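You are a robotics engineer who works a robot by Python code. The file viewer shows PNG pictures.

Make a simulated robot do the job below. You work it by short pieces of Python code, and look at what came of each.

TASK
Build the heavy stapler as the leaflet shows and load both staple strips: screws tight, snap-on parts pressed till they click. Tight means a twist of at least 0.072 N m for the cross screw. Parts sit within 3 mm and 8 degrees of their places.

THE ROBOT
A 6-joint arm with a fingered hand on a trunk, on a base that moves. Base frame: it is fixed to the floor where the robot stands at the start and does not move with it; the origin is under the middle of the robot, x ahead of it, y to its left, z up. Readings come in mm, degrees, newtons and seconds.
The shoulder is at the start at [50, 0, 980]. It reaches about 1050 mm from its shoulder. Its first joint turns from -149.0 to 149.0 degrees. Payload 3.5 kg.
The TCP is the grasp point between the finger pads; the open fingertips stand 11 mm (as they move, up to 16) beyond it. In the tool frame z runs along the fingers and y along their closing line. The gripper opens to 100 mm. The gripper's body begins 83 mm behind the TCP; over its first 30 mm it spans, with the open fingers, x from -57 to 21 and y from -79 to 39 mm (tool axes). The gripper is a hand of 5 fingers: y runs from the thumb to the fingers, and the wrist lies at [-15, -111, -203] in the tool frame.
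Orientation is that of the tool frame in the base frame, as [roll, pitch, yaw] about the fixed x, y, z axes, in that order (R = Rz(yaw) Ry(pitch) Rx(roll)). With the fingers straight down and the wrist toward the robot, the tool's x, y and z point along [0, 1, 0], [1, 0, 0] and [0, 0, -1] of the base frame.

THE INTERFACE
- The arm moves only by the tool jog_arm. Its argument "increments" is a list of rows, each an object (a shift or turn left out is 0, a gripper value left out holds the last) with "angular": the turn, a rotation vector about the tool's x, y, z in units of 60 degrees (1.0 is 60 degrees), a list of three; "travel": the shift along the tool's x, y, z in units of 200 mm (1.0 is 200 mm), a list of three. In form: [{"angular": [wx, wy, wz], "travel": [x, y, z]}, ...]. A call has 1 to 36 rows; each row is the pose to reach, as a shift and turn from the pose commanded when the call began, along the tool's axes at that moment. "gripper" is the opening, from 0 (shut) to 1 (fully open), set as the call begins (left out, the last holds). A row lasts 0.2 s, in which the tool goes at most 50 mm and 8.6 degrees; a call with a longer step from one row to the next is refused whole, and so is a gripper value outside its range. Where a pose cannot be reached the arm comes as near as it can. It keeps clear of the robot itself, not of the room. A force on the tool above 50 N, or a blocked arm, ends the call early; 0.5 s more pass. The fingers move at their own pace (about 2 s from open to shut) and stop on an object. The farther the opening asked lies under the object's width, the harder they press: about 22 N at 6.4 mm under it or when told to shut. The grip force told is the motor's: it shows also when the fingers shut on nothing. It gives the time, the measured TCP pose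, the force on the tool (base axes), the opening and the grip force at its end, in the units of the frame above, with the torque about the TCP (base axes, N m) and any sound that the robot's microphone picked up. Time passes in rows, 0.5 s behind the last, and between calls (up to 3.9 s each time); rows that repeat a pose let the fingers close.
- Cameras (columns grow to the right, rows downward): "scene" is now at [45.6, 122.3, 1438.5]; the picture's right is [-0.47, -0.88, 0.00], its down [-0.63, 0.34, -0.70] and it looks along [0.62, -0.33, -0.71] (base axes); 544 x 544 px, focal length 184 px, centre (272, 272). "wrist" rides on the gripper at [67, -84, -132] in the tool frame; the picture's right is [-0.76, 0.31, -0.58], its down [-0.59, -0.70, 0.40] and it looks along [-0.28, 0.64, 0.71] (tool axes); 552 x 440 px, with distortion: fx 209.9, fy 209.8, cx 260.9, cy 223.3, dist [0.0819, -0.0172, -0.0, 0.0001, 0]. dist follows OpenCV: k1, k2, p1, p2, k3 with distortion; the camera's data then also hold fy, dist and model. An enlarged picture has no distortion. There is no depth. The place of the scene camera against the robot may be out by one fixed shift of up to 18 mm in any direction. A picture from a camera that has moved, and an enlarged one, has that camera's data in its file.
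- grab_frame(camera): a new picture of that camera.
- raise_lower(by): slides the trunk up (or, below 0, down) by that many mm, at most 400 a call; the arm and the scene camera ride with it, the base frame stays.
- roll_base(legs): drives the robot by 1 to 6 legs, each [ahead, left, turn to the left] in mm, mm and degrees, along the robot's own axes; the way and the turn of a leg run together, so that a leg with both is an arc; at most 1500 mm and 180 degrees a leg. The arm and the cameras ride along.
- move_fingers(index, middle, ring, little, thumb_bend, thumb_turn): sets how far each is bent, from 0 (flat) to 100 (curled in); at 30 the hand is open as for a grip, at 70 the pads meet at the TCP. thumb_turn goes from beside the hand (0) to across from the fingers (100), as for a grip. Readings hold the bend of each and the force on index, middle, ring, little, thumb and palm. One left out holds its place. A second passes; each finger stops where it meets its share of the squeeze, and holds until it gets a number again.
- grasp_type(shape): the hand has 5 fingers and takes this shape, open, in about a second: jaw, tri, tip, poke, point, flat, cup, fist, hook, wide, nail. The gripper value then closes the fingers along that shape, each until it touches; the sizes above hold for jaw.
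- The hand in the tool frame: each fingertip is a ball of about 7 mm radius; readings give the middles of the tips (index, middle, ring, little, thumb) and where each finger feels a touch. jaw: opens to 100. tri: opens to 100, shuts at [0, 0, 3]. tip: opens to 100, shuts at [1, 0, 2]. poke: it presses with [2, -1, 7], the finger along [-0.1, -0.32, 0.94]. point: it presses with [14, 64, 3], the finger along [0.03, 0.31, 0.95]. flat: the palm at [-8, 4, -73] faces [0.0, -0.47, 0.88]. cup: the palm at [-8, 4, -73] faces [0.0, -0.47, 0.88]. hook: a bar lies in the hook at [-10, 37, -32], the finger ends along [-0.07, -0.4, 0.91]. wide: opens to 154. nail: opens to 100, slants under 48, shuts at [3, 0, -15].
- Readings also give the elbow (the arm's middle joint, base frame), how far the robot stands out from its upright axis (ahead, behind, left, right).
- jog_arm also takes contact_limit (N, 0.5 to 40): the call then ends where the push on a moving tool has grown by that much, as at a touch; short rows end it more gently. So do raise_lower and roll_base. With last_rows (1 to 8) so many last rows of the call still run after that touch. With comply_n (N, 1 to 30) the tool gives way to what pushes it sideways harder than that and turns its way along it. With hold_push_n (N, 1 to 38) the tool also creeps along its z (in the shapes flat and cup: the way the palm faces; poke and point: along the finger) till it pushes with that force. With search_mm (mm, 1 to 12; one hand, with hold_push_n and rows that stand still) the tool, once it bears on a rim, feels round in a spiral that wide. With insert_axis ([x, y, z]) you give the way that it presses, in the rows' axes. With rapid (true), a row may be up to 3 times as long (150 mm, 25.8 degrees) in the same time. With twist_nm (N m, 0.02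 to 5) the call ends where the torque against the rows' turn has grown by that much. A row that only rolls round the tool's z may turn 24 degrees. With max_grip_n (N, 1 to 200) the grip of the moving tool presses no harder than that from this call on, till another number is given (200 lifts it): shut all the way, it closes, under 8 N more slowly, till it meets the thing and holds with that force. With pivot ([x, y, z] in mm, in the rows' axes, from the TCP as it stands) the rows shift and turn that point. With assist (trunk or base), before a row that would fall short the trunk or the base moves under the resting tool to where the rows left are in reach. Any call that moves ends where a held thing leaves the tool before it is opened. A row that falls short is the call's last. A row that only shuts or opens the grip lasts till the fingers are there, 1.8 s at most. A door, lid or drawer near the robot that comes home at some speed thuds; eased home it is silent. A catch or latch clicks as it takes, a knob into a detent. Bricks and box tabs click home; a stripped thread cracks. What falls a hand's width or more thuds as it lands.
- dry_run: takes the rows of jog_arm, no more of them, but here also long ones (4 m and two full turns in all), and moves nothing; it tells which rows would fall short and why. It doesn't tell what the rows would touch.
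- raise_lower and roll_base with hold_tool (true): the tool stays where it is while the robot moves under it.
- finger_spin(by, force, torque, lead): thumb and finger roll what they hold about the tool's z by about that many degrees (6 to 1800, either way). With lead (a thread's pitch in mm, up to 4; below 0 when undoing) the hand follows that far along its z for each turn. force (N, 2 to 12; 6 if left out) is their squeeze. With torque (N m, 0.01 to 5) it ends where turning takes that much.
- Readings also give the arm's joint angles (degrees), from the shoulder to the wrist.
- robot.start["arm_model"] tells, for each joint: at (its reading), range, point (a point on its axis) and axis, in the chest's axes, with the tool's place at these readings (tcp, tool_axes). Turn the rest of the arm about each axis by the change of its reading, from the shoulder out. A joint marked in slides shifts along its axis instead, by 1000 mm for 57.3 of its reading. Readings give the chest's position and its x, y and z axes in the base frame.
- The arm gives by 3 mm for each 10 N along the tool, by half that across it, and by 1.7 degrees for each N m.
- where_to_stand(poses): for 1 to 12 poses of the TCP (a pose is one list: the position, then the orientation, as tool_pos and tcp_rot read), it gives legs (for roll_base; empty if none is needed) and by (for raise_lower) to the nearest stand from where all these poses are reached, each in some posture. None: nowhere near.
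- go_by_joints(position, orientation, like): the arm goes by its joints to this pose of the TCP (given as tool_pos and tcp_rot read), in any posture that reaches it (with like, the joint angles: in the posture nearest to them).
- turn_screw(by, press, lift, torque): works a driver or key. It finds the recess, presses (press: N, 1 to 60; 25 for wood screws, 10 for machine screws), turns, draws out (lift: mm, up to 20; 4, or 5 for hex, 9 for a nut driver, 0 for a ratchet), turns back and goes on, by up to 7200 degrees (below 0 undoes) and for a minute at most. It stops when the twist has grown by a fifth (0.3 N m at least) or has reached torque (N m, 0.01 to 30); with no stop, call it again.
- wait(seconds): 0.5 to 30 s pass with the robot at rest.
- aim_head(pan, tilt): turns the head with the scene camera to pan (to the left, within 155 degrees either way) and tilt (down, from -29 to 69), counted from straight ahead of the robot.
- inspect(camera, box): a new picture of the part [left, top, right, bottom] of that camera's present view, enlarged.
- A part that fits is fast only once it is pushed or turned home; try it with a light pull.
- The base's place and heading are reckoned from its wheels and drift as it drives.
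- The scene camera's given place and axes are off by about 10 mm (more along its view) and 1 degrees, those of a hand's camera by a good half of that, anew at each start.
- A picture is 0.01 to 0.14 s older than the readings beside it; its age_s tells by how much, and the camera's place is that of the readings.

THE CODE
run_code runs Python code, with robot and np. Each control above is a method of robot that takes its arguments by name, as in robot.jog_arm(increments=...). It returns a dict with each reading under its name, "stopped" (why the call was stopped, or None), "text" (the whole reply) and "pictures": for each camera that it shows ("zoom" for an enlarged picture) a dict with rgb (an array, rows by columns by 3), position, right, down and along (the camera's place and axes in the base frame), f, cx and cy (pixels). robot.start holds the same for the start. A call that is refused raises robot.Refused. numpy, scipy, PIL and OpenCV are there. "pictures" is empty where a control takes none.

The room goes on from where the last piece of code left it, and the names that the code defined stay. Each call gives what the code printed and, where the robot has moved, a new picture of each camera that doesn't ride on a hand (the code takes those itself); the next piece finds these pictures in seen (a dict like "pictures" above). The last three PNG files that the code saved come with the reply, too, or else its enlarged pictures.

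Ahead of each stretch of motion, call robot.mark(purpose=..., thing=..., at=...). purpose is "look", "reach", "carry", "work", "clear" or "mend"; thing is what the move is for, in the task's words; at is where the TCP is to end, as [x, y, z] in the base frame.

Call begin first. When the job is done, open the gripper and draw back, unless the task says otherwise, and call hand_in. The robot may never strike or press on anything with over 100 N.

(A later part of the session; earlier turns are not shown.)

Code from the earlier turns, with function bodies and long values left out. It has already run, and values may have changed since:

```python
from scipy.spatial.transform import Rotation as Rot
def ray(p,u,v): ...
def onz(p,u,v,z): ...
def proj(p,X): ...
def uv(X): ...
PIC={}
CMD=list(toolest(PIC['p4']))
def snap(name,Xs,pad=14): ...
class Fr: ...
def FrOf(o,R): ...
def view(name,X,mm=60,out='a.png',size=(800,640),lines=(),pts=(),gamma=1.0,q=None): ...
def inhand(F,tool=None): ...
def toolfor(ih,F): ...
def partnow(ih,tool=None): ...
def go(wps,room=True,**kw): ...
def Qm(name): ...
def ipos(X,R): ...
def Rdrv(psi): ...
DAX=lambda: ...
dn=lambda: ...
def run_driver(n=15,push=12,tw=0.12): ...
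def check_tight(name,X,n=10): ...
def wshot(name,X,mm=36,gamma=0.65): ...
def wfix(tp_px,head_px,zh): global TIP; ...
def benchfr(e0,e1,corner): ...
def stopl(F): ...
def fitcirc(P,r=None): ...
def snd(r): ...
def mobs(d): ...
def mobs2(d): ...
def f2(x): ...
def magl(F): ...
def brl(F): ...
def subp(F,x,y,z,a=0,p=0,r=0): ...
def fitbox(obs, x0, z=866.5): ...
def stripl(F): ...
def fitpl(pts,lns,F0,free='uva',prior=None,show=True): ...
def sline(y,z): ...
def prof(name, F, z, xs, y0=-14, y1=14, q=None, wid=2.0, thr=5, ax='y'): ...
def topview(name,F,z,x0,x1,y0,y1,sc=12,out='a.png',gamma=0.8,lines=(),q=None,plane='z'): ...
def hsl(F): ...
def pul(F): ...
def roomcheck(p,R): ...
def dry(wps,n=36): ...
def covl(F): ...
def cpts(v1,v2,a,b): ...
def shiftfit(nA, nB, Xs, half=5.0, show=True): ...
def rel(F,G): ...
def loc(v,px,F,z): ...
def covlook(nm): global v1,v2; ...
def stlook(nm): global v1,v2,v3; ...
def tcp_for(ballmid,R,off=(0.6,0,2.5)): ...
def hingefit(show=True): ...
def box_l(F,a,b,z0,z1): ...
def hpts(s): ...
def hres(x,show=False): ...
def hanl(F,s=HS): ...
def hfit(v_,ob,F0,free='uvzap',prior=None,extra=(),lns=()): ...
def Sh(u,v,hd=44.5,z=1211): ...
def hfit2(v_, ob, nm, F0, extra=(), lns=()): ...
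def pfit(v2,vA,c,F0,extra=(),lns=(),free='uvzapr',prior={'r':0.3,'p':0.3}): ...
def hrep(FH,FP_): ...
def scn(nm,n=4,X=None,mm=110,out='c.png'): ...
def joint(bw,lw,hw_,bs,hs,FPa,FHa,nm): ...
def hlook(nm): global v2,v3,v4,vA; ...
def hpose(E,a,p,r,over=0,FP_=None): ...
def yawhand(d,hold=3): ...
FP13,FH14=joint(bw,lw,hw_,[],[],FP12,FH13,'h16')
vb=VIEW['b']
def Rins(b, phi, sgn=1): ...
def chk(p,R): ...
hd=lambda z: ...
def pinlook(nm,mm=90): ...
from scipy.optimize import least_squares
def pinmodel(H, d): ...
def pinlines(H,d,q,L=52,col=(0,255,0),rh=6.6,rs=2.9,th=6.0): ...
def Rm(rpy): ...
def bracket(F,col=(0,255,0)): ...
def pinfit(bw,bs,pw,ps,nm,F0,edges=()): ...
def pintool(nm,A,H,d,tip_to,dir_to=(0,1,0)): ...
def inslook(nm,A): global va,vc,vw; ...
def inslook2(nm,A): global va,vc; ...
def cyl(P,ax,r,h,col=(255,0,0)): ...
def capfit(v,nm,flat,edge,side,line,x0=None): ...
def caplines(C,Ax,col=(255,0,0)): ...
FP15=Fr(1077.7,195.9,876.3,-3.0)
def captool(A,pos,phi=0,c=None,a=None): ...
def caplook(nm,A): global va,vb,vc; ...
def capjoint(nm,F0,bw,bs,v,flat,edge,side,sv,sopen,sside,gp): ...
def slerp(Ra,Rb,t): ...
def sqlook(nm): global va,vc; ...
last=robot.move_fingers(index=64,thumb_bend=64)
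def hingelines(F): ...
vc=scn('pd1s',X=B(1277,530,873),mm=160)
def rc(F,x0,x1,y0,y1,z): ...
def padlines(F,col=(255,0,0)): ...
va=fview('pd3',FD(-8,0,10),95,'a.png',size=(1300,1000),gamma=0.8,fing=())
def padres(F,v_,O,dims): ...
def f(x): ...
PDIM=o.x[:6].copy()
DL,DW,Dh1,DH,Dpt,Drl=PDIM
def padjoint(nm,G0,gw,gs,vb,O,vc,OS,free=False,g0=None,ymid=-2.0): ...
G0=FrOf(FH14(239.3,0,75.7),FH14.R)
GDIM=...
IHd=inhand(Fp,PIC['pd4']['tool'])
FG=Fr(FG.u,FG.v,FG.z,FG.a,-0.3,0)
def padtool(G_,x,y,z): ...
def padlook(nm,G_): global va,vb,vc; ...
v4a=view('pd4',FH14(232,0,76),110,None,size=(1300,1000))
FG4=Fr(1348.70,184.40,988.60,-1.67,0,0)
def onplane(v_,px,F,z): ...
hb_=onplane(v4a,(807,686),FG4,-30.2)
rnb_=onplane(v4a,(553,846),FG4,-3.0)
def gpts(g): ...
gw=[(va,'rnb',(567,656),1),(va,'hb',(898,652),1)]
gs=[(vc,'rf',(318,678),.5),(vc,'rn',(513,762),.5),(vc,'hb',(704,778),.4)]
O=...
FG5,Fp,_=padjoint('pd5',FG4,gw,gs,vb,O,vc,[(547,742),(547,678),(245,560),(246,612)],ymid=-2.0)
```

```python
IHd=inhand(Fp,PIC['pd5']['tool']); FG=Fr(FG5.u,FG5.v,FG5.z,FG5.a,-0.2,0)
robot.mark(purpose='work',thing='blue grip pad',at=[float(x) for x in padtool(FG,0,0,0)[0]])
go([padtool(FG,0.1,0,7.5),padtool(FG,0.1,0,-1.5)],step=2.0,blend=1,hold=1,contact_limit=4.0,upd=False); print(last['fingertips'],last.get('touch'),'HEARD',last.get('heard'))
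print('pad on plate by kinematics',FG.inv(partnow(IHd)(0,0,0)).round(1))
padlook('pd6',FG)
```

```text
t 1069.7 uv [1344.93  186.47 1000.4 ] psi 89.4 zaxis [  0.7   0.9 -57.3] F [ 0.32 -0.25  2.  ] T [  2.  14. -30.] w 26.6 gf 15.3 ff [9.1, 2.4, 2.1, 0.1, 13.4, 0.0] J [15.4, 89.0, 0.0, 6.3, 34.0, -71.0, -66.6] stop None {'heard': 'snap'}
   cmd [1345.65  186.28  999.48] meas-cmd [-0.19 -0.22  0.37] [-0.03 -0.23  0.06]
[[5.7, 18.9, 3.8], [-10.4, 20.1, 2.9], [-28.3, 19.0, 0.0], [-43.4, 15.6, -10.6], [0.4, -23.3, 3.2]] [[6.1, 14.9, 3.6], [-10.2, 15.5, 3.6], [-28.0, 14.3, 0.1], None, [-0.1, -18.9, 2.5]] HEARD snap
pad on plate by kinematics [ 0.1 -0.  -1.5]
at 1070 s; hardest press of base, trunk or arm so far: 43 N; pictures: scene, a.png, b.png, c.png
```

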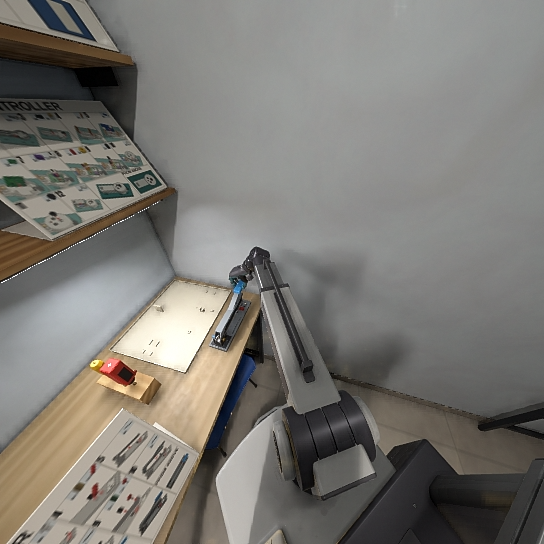

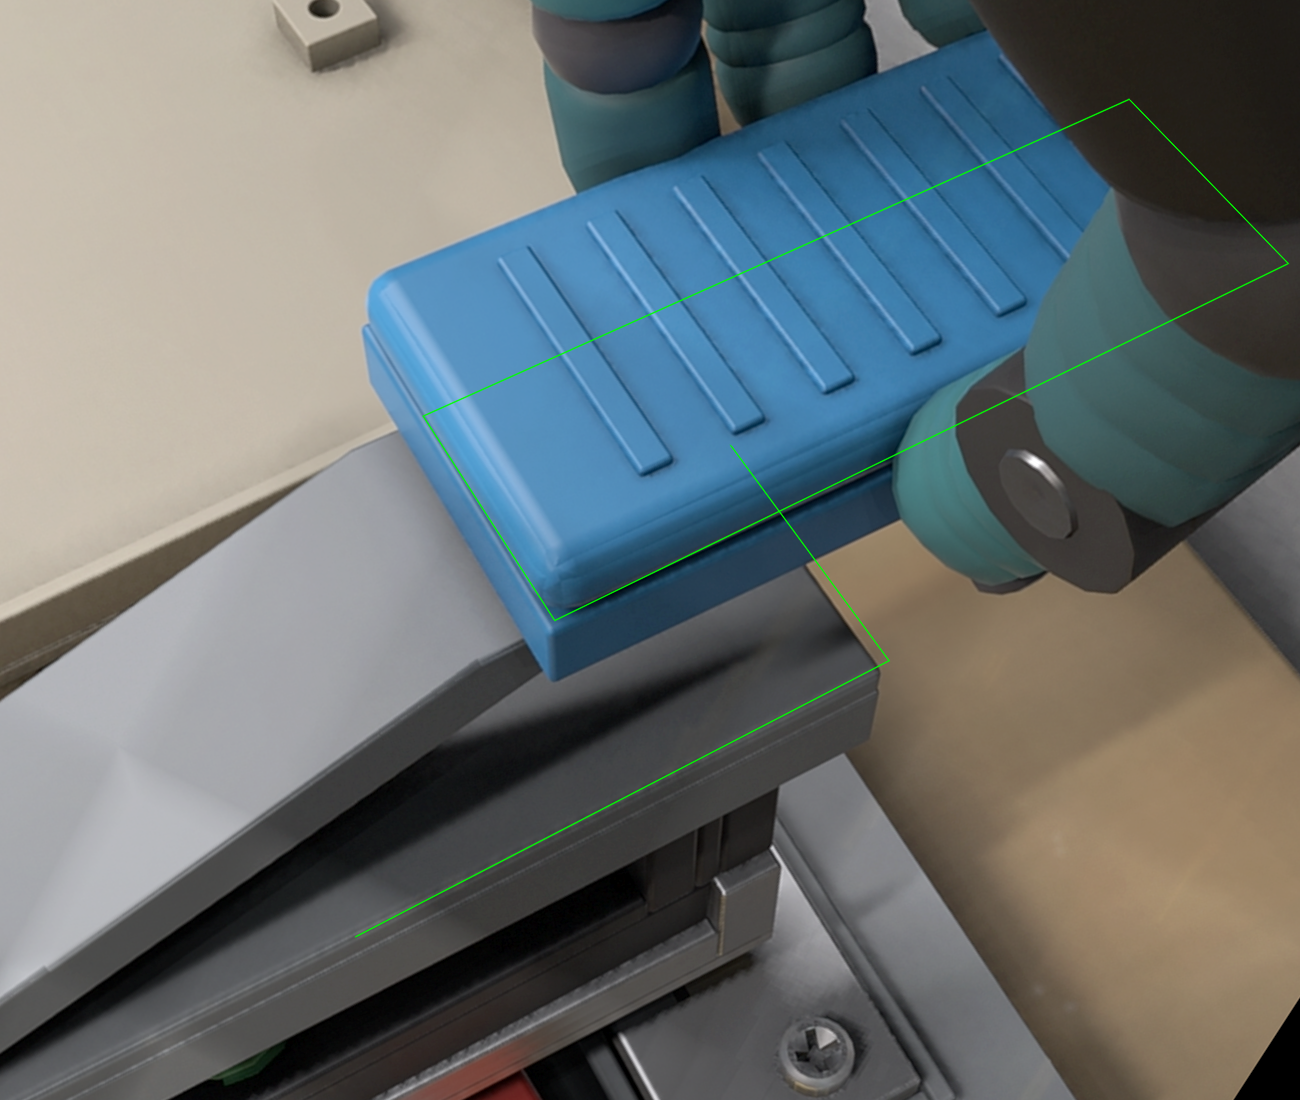

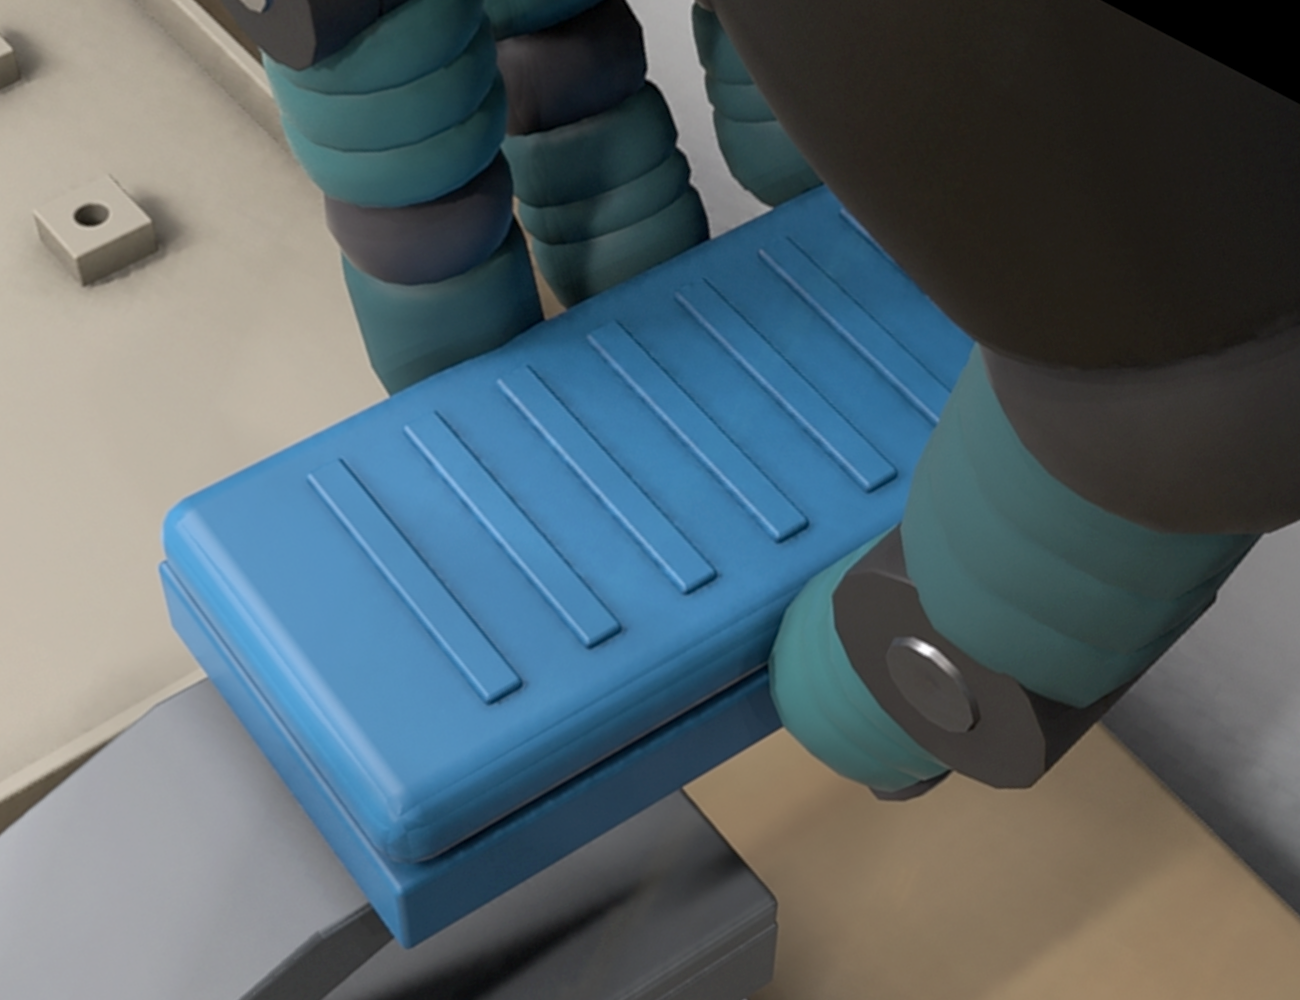

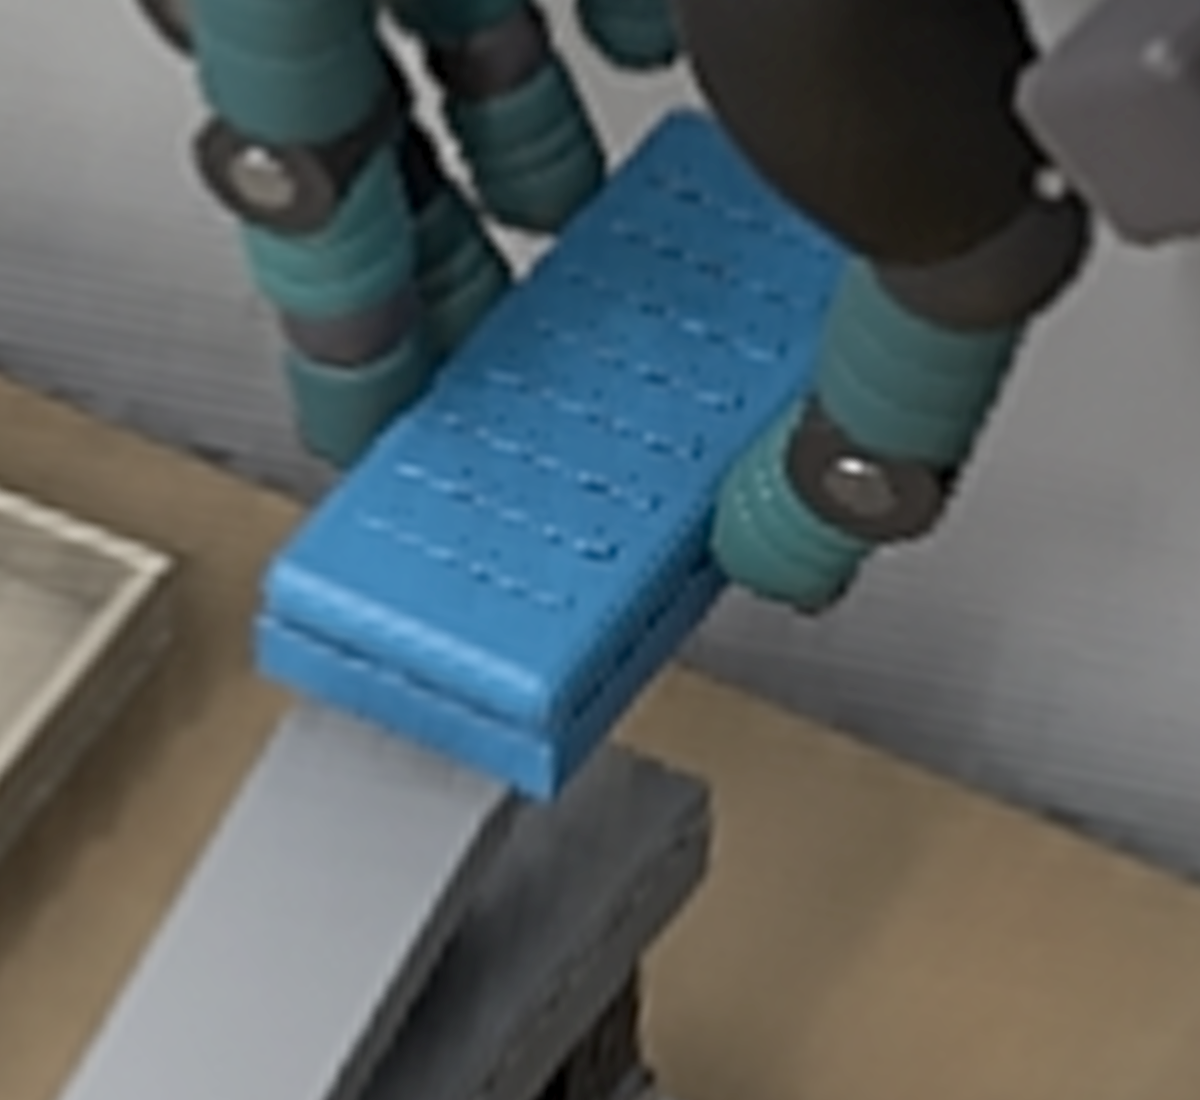

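```python
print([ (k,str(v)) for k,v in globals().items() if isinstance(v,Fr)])
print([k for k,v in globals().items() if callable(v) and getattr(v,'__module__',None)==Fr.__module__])
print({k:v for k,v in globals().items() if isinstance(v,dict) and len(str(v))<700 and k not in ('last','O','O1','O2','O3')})
snap('al1',[FP15(a,b,c) for a in (-10,300) for b in (-50,50) for c in (0,100)],pad=4)
va=view('al1',FP15(225,-10,20),150,'a.png',size=(1400,1100),gamma=0.65)
vb=view('al1',FP15(90,-5,25),230,'b.png',size=(1400,1100),gamma=0.65)
```

```text
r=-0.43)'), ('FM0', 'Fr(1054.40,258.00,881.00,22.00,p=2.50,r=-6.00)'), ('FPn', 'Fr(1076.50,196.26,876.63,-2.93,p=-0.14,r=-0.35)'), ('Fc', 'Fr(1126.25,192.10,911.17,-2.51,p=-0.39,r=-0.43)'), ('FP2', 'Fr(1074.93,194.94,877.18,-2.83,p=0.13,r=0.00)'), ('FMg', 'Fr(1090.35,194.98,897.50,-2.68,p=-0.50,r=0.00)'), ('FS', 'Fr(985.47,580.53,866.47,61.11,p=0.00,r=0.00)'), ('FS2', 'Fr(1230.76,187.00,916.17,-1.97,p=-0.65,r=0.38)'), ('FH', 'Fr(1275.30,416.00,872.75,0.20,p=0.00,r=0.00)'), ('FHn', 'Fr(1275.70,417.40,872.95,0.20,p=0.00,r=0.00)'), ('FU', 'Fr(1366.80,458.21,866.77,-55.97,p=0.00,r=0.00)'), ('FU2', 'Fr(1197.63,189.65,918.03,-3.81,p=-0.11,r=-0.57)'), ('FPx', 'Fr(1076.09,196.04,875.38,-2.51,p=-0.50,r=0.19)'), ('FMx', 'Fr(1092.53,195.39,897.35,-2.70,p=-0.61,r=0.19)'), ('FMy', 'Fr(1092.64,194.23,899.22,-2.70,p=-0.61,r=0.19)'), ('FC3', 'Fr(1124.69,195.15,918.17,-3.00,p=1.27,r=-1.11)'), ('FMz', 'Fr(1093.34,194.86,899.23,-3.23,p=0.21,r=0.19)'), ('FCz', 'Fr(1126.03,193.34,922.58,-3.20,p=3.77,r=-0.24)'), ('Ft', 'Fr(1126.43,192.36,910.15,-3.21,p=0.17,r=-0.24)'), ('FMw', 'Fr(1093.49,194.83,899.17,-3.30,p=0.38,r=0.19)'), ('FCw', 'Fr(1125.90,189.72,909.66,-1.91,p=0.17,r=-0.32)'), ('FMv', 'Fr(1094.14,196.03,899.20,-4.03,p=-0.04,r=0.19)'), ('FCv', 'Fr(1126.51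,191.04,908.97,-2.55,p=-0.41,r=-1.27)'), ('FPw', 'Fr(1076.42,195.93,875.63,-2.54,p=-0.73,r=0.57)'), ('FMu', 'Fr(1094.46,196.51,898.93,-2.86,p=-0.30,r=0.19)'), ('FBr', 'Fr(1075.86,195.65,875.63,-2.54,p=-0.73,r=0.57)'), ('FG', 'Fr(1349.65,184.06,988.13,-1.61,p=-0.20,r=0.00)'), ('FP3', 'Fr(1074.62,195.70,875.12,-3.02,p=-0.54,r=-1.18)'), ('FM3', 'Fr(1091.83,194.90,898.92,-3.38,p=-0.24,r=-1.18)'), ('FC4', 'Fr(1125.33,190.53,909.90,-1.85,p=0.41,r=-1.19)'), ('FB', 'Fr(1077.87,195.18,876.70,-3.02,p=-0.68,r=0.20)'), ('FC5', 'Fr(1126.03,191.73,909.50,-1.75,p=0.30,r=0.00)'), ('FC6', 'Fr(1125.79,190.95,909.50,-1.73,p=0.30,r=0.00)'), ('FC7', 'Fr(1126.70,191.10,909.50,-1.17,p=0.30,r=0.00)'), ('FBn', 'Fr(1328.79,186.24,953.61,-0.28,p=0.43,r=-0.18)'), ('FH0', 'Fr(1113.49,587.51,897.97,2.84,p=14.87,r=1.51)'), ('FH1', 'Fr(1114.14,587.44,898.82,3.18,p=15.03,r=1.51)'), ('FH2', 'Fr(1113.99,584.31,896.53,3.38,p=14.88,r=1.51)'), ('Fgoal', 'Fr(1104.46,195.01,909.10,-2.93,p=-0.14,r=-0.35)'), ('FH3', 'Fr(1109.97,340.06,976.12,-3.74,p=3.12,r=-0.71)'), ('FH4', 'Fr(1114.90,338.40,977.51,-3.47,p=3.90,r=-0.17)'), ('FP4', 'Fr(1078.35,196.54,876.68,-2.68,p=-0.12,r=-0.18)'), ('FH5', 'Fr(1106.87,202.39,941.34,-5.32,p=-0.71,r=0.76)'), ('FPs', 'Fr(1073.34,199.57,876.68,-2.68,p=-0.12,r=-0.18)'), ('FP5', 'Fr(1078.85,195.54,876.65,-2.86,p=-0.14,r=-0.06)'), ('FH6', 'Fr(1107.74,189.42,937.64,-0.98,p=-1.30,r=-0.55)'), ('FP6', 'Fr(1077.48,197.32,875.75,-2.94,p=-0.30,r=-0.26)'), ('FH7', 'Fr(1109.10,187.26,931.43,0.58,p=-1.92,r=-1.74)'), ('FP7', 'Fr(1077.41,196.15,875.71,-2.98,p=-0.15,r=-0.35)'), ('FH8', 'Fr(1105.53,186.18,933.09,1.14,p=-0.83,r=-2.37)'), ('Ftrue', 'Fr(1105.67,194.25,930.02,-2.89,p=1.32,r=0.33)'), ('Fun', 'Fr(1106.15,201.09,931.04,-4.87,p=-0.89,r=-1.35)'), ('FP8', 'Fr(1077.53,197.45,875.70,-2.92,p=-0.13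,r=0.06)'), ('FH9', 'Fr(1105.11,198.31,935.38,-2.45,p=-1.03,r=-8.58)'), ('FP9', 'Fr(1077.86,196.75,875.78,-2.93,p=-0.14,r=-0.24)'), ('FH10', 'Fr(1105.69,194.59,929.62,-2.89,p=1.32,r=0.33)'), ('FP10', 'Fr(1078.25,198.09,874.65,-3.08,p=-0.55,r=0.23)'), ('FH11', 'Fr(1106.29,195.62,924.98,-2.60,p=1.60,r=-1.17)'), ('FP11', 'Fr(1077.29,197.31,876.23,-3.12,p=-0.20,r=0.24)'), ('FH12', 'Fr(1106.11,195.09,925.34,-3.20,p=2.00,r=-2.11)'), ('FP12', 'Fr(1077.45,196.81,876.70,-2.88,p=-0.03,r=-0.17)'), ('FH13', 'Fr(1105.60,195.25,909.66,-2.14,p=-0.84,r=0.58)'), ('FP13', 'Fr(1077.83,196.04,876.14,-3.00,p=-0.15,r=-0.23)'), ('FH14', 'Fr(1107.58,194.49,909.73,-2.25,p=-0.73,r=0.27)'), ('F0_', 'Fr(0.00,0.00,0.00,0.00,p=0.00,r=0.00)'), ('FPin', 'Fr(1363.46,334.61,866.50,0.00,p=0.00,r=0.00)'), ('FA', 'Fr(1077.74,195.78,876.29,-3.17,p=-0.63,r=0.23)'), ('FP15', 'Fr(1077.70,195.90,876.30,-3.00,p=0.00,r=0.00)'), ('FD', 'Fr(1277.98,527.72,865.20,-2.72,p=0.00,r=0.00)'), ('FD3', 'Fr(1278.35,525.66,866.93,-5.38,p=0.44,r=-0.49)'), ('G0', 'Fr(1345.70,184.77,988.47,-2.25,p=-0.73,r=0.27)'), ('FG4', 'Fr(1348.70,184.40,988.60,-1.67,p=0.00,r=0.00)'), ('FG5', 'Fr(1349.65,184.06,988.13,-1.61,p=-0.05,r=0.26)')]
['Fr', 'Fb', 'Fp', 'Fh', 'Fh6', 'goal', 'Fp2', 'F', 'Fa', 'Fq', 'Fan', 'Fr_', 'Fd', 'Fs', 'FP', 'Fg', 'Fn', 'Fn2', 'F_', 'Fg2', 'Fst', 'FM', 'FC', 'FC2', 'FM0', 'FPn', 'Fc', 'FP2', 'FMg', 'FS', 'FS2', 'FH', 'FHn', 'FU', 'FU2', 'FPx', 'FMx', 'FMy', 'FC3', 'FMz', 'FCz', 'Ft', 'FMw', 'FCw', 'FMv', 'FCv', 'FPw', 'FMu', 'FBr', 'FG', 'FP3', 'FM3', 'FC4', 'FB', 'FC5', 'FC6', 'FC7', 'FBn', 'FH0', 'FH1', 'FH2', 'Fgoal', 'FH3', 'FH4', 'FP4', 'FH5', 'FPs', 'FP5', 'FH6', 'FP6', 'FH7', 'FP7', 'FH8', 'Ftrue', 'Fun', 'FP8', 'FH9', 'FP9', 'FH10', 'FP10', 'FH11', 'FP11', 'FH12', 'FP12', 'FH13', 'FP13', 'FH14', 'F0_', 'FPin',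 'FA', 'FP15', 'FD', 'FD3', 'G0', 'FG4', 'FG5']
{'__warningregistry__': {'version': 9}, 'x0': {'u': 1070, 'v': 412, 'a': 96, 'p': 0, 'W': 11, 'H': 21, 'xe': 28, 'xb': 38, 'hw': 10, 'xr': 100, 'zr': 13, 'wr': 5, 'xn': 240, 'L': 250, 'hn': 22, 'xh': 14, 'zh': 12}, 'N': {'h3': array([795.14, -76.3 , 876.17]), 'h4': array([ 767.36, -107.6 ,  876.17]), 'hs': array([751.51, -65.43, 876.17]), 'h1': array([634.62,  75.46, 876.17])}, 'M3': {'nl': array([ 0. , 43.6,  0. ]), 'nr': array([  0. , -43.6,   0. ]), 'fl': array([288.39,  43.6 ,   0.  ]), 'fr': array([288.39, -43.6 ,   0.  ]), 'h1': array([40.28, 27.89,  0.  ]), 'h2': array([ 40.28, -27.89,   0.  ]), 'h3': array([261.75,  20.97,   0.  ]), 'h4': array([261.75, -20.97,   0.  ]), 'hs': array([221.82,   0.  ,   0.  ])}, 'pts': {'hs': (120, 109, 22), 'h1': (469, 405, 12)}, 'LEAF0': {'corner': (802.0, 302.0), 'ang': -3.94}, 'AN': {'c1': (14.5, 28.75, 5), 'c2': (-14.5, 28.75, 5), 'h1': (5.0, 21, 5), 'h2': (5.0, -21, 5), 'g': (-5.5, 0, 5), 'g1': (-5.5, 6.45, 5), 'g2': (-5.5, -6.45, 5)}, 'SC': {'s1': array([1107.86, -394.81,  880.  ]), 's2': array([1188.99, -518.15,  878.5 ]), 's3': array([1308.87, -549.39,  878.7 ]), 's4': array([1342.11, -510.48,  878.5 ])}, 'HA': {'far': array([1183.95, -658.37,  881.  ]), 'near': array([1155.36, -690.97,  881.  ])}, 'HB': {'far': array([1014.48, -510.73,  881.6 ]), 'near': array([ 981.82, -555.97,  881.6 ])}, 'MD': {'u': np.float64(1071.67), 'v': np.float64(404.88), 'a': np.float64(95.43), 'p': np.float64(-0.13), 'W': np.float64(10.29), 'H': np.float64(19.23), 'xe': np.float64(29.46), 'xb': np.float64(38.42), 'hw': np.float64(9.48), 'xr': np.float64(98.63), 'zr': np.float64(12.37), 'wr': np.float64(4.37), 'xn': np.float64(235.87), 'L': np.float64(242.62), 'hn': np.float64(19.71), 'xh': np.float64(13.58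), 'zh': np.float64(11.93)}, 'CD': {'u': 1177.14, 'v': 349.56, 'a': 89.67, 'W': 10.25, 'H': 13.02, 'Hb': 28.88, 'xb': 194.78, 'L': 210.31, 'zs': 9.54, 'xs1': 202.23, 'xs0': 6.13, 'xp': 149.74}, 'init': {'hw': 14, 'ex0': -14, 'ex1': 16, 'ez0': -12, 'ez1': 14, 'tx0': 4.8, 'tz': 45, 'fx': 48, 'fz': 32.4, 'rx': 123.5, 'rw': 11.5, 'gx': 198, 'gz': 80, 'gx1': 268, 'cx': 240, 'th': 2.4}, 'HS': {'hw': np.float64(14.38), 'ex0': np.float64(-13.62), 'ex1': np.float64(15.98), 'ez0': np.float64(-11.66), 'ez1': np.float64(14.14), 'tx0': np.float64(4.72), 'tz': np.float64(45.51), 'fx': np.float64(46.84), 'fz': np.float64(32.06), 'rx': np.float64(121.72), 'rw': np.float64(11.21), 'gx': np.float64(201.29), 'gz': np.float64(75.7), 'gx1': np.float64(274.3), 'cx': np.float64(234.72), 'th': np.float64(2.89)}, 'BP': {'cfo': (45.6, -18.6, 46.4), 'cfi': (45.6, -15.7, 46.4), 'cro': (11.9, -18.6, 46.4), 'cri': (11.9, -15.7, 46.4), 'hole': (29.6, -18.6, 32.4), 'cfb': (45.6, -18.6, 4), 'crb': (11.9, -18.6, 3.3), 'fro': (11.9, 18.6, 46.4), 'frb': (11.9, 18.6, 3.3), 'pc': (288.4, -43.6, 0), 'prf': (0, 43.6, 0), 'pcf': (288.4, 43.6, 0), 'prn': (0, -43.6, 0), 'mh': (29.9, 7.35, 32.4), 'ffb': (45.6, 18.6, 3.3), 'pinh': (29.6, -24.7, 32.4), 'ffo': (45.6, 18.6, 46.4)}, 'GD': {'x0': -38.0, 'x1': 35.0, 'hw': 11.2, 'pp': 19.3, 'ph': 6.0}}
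at 1070 s; hardest press of base, trunk or arm so far: 43 N; pictures: a.png, b.png
```

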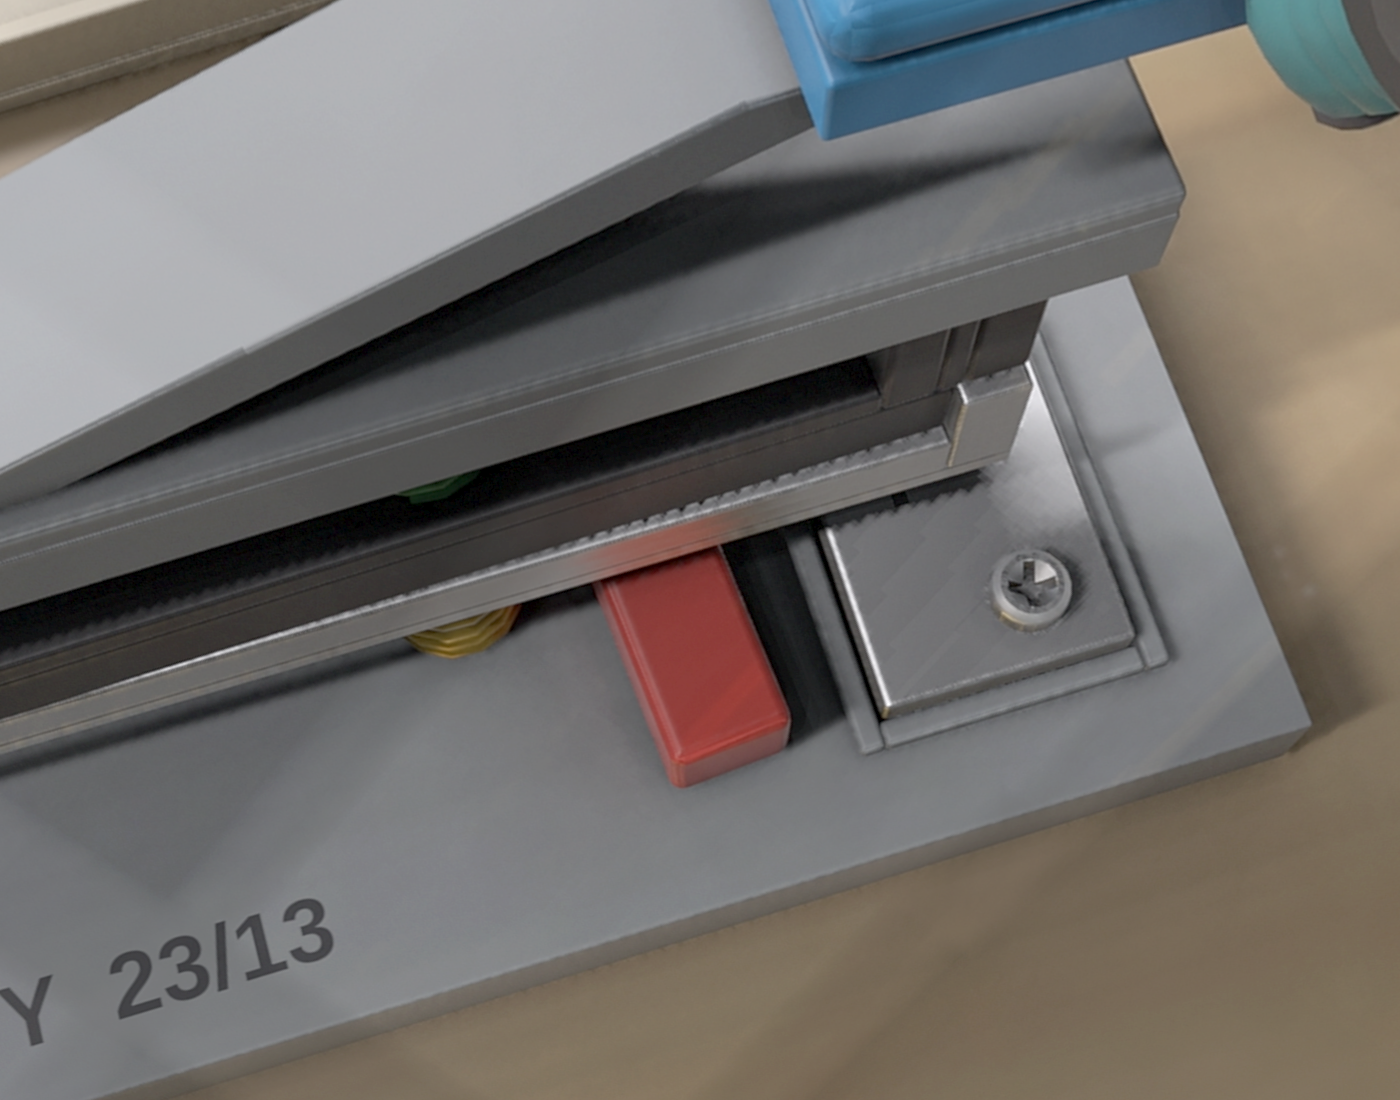

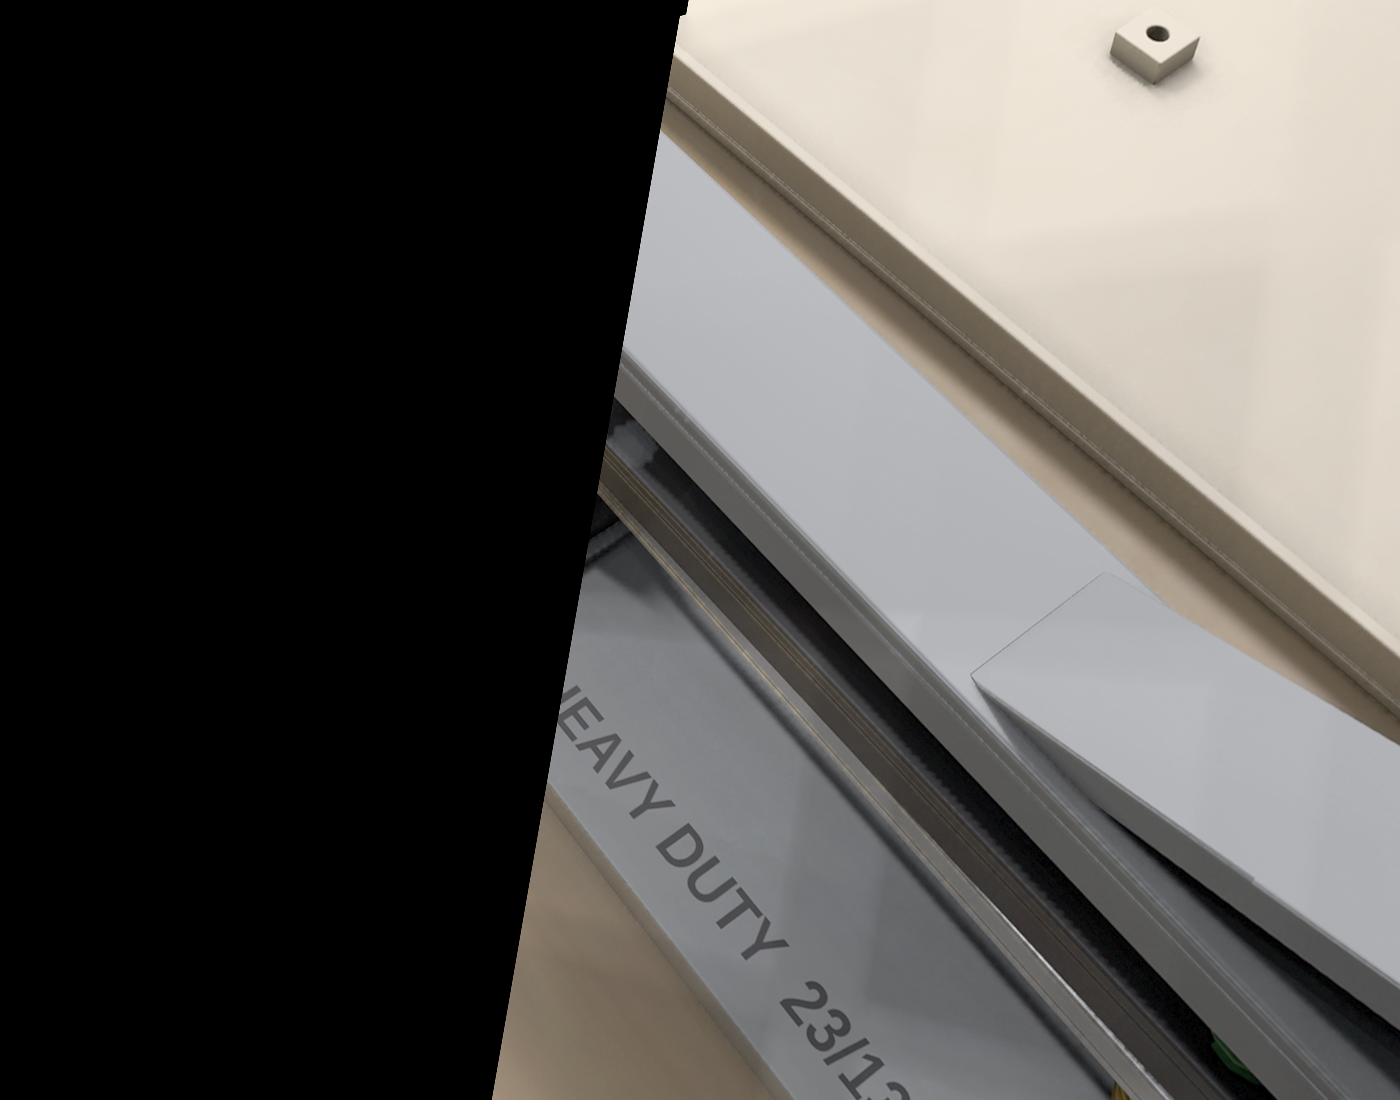

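```python
def basefit(pts,lines,F0=FP15):
    def f(x):
        A=Fr(F0.u+x[0],F0.v+x[1],F0.z+x[2],F0.a+x[3],x[4],x[5]); r=[]
        for v_,P,px,w in pts: X=A(*P); r+=list(w*(proj(v_,X)[0]-px)*np.linalg.norm(X-v_['position'])/v_['f'])
        for v_,P0,P1,px in lines:
            a_,b_=A(*P0),A(*P1); o_,d_=ray(v_,*px); n=np.cross(d_,b_-a_); r.append((a_-o_)@n/np.linalg.norm(n))
        return np.array(r+[0.3*x[2],1.0*x[4],1.0*x[5]])
    o=least_squares(f,np.zeros(6)); x=o.x; A=Fr(F0.u+x[0],F0.v+x[1],F0.z+x[2],F0.a+x[3],x[4],x[5]); print(A,o.fun.round(1)); return A
NE=((0,-43.6,0),(288.4,-43.6,0)); FE=((288.4,-43.6,0),(288.4,43.6,0))
FQ=basefit([(va,(288.4,-43.6,0),(1312,723),1),(va,(288.4,-43.6,-16.3),(1284,755),0.5),(va,(261.75,-20.97,8.3),(1031,583),1)],[(va,*NE,(700,913)),(va,*NE,(100,1093)),(va,*FE,(1128,275)),(vb,*NE,(548,785))])
for nm_,px,zs in [('nose top',(1031,380),(40.7,41.7,42.7)),('nose bottom',(1008,460),(21,22,23)),('handle corner',(1186,195),(78,79,80.5)),('stop near-rear bottom',(678,788),(0,)),('stop near-front bottom',(788,748),(0,)),('mag bottom edge',(5,750),(21,22,23))]:
    print(nm_,[onplane(va,px,FQ,z).round(1) for z in zs])
print('pad corner',[onplane(va,(827,141),FQ,z).round(1) for z in (108,109,110.5)])
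print('handle edge rear',[onplane(vb,(624,347),FQ,z).round(1) for z in (78,79)],'mag bottom rear',[onplane(vb,(598,492),FQ,z).round(1) for z in (21,22)])
```

```text
Fr(1076.28,195.58,876.43,-2.92,p=-0.12,r=-0.01) [ 0.1 -0.1 -0.3  0.2  0.1  0.1 -0.2  0.4  0.  -0.2  0.  -0.1 -0. ]
nose top [array([261.2,  -9.8,  40.7]), array([260.9, -10.2,  41.7]), array([260.6, -10.6,  42.7])]
nose bottom [array([261. , -10.5,  21. ]), array([260.8, -10.9,  22. ]), array([260.5, -11.2,  23. ])]
handle corner [array([269.3, -11.6,  78. ]), array([268.9, -12. ,  79. ]), array([268.3, -12.7,  80.5])]
stop near-rear bottom [array([217.7, -29.6,  -0. ])]
stop near-front bottom [array([230.9, -28.9,   0. ])]
mag bottom edge [array([151.2, -10.1,  21. ]), array([151.4, -10.4,  22. ]), array([151.6, -10.8,  23. ])]
pad corner [array([235. , -13.3, 108. ]), array([234.8, -13.8, 109. ]), array([234.5, -14.6, 110.5])]
handle edge rear [array([ 85.2, -12.9,  78. ]), array([ 85.9, -13.4,  79. ])] mag bottom rear [array([ 69.9, -10.1,  21. ]), array([ 70.4, -10.4,  22. ])]
at 1070 s; hardest press of base, trunk or arm so far: 43 N; pictures: none, as the robot has not moved
```

```python
HP=FQ(29.6,0,32.4); P6,R6=CMD[0].copy(),CMD[1].copy()
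def swing(up,side):
    Q_=Rot.from_rotvec(np.array([0,0,1.])*side/243).as_matrix()@Rot.from_rotvec(-FQ.R[:,1]*up/243).as_matrix()
    return HP+Q_@(P6-HP),Q_@R6
go([swing(3.5,0),swing(4.5,-2.8)],step=2.0,blend=0.5,hold=2,contact_limit=5.0,upd=False); print(last['fingertips'],last.get('touch'),'HEARD',last.get('heard'),last.get('mean force'))
snap('al2',[FP15(a,b,c) for a in (60,300) for b in (-50,50) for c in (0,120)],pad=4)
va=view('al2',FP15(225,-10,20),150,'a.png',size=(1400,1100),gamma=0.65)
scn('al2s',X=FG(-20,0,-30),mm=125,n=6,out=None); vc=view('al2s',FG(-12,0,-2),120,'c.png',size=(1200,1100),gamma=0.8)
```

```text
t 1071.2 uv [1342.04  184.48 1003.6 ] psi 88.8 zaxis [  1.4   1.1 -57.3] F [ 0.55 -0.71 -2.1 ] T [ -7.  58. -20.] w 26.3 gf 14.9 ff [8.8, 2.4, 2.1, 0.1, 13.2, 0.1] J [15.4, 89.4, 0.0, 5.9, 33.7, -70.3, -66.2] stop None {}
   cmd [1343.83  183.62 1003.91] meas-cmd [-1.21  0.65 -0.39] [0.19 0.19 0.11]
[[5.7, 18.9, 3.8], [-10.6, 19.7, 4.3], [-27.8, 19.6, -0.4], [-43.4, 15.6, -10.6], [0.4, -23.3, 3.2]] [[6.1, 15.0, 3.4], [-10.3, 15.2, 3.1], [-27.5, 13.9, 0.3], None, [0.1, -19.2, 3.0]] HEARD None [0.15, 0.05, -1.14]
at 1071 s; hardest press of base, trunk or arm so far: 43 N; pictures: scene, a.png, c.png
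```

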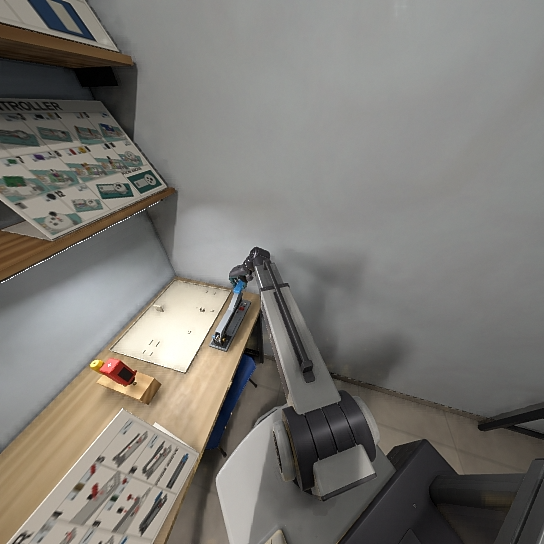

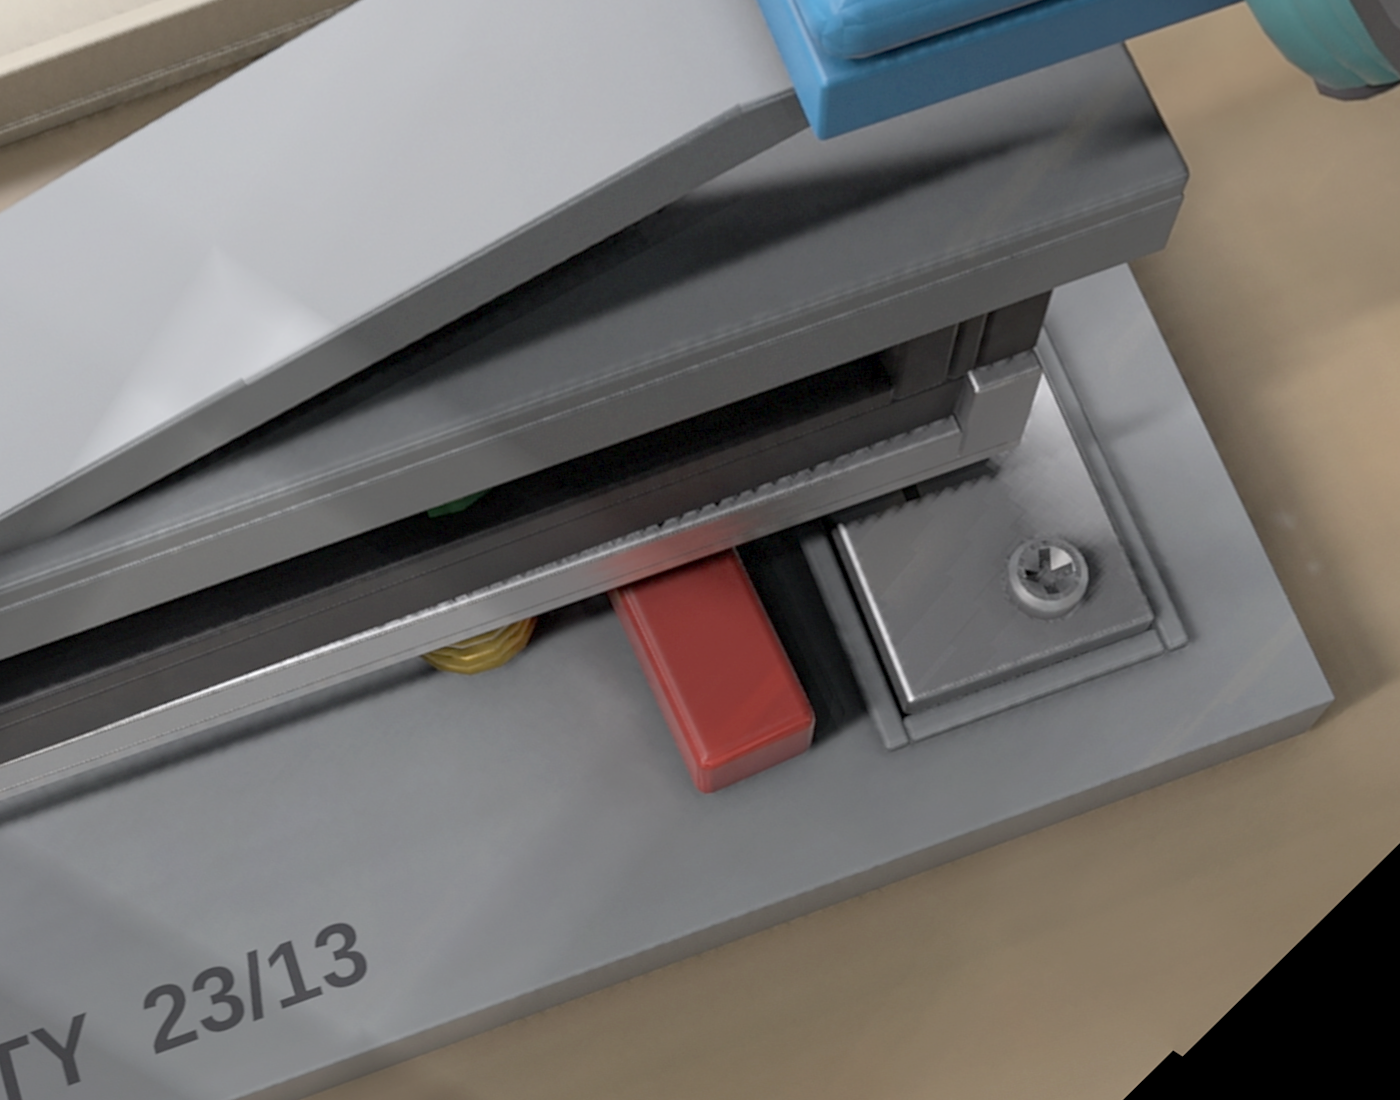

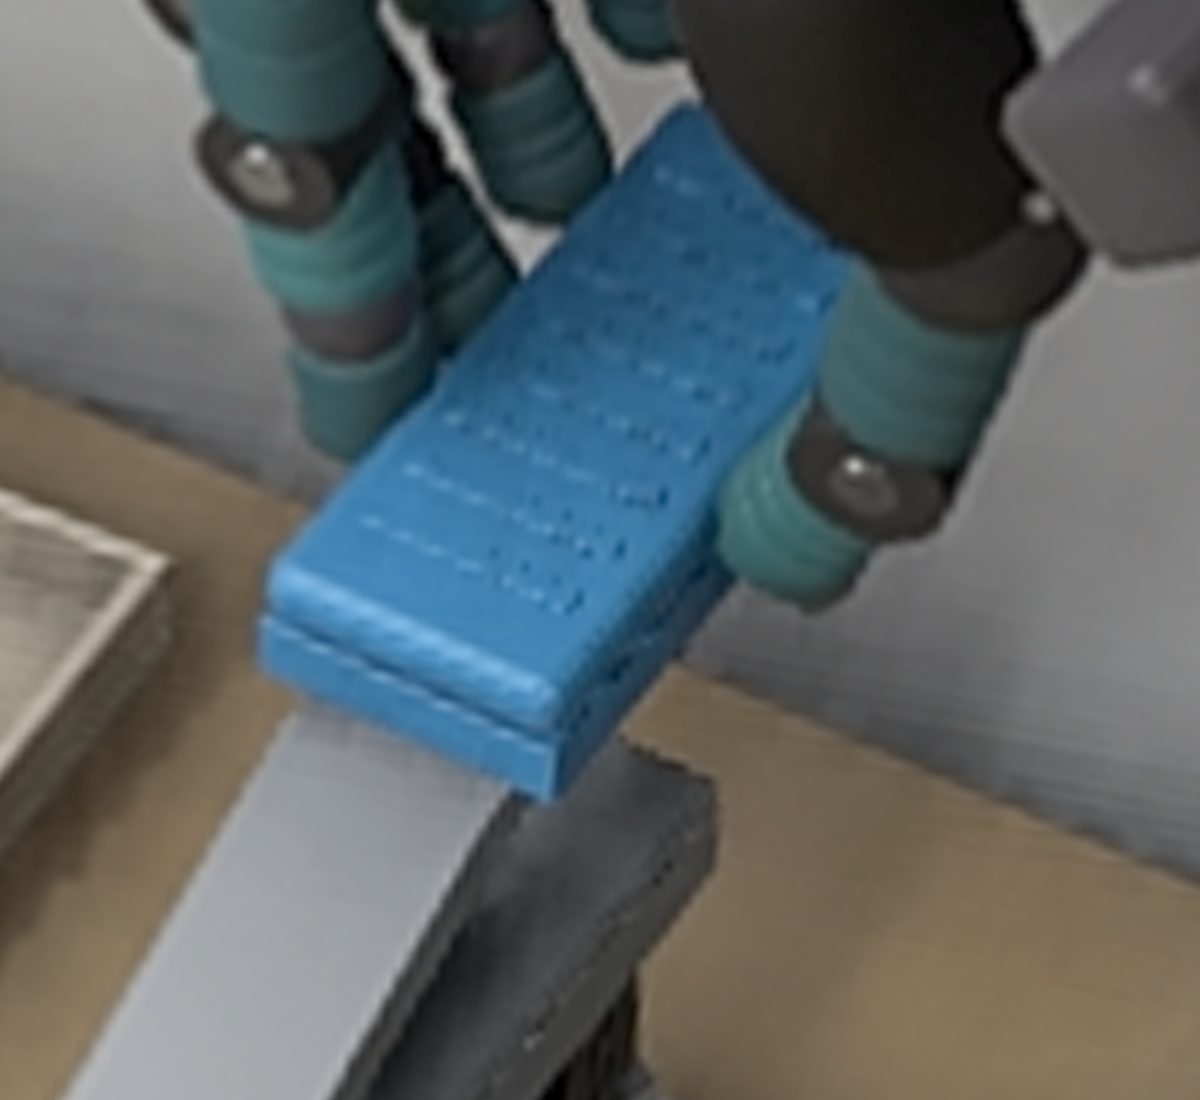

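```python
go([swing(3.0,-3.2),swing(0.3,-3.2)],step=1.5,blend=0.5,hold=2,contact_limit=5.0,upd=False); print(last['fingertips'],last.get('touch'),'HEARD',last.get('heard'),last.get('mean force'))
snap('al3',[FP15(a,b,c) for a in (60,300) for b in (-50,50) for c in (0,120)],pad=4)
va=view('al3',FP15(225,-10,20),150,'a.png',size=(1400,1100),gamma=0.65)
```

```text
t 1072.8 uv [1344.29  183.7   999.1 ] psi 88.6 zaxis [  0.8   1.  -57.3] F [-0.07  0.58  0.9 ] T [  1.  64. -40.] w 26.6 gf 14.7 ff [9.0, 2.3, 2.0, 0.0, 13.3, 0.1] J [15.5, 89.1, 0.0, 6.0, 33.8, -70.5, -66.1] stop None {}
   cmd [1345.41  183.13  999.78] meas-cmd [-0.7   0.23 -0.35] [ 0.02 -0.29  0.09]
[[5.7, 18.9, 3.8], [-9.9, 19.7, 2.7], [-27.7, 18.4, -1.0], [-43.4, 15.6, -10.6], [0.4, -23.3, 3.2]] [[5.3, 15.1, 3.2], [-10.2, 14.9, 3.4], [-27.2, 14.1, 0.0], None, [-0.1, -19.4, 3.0]] HEARD None [-0.58, 0.42, 1.15]
at 1073 s; hardest press of base, trunk or arm so far: 43 N; pictures: scene, a.png
```

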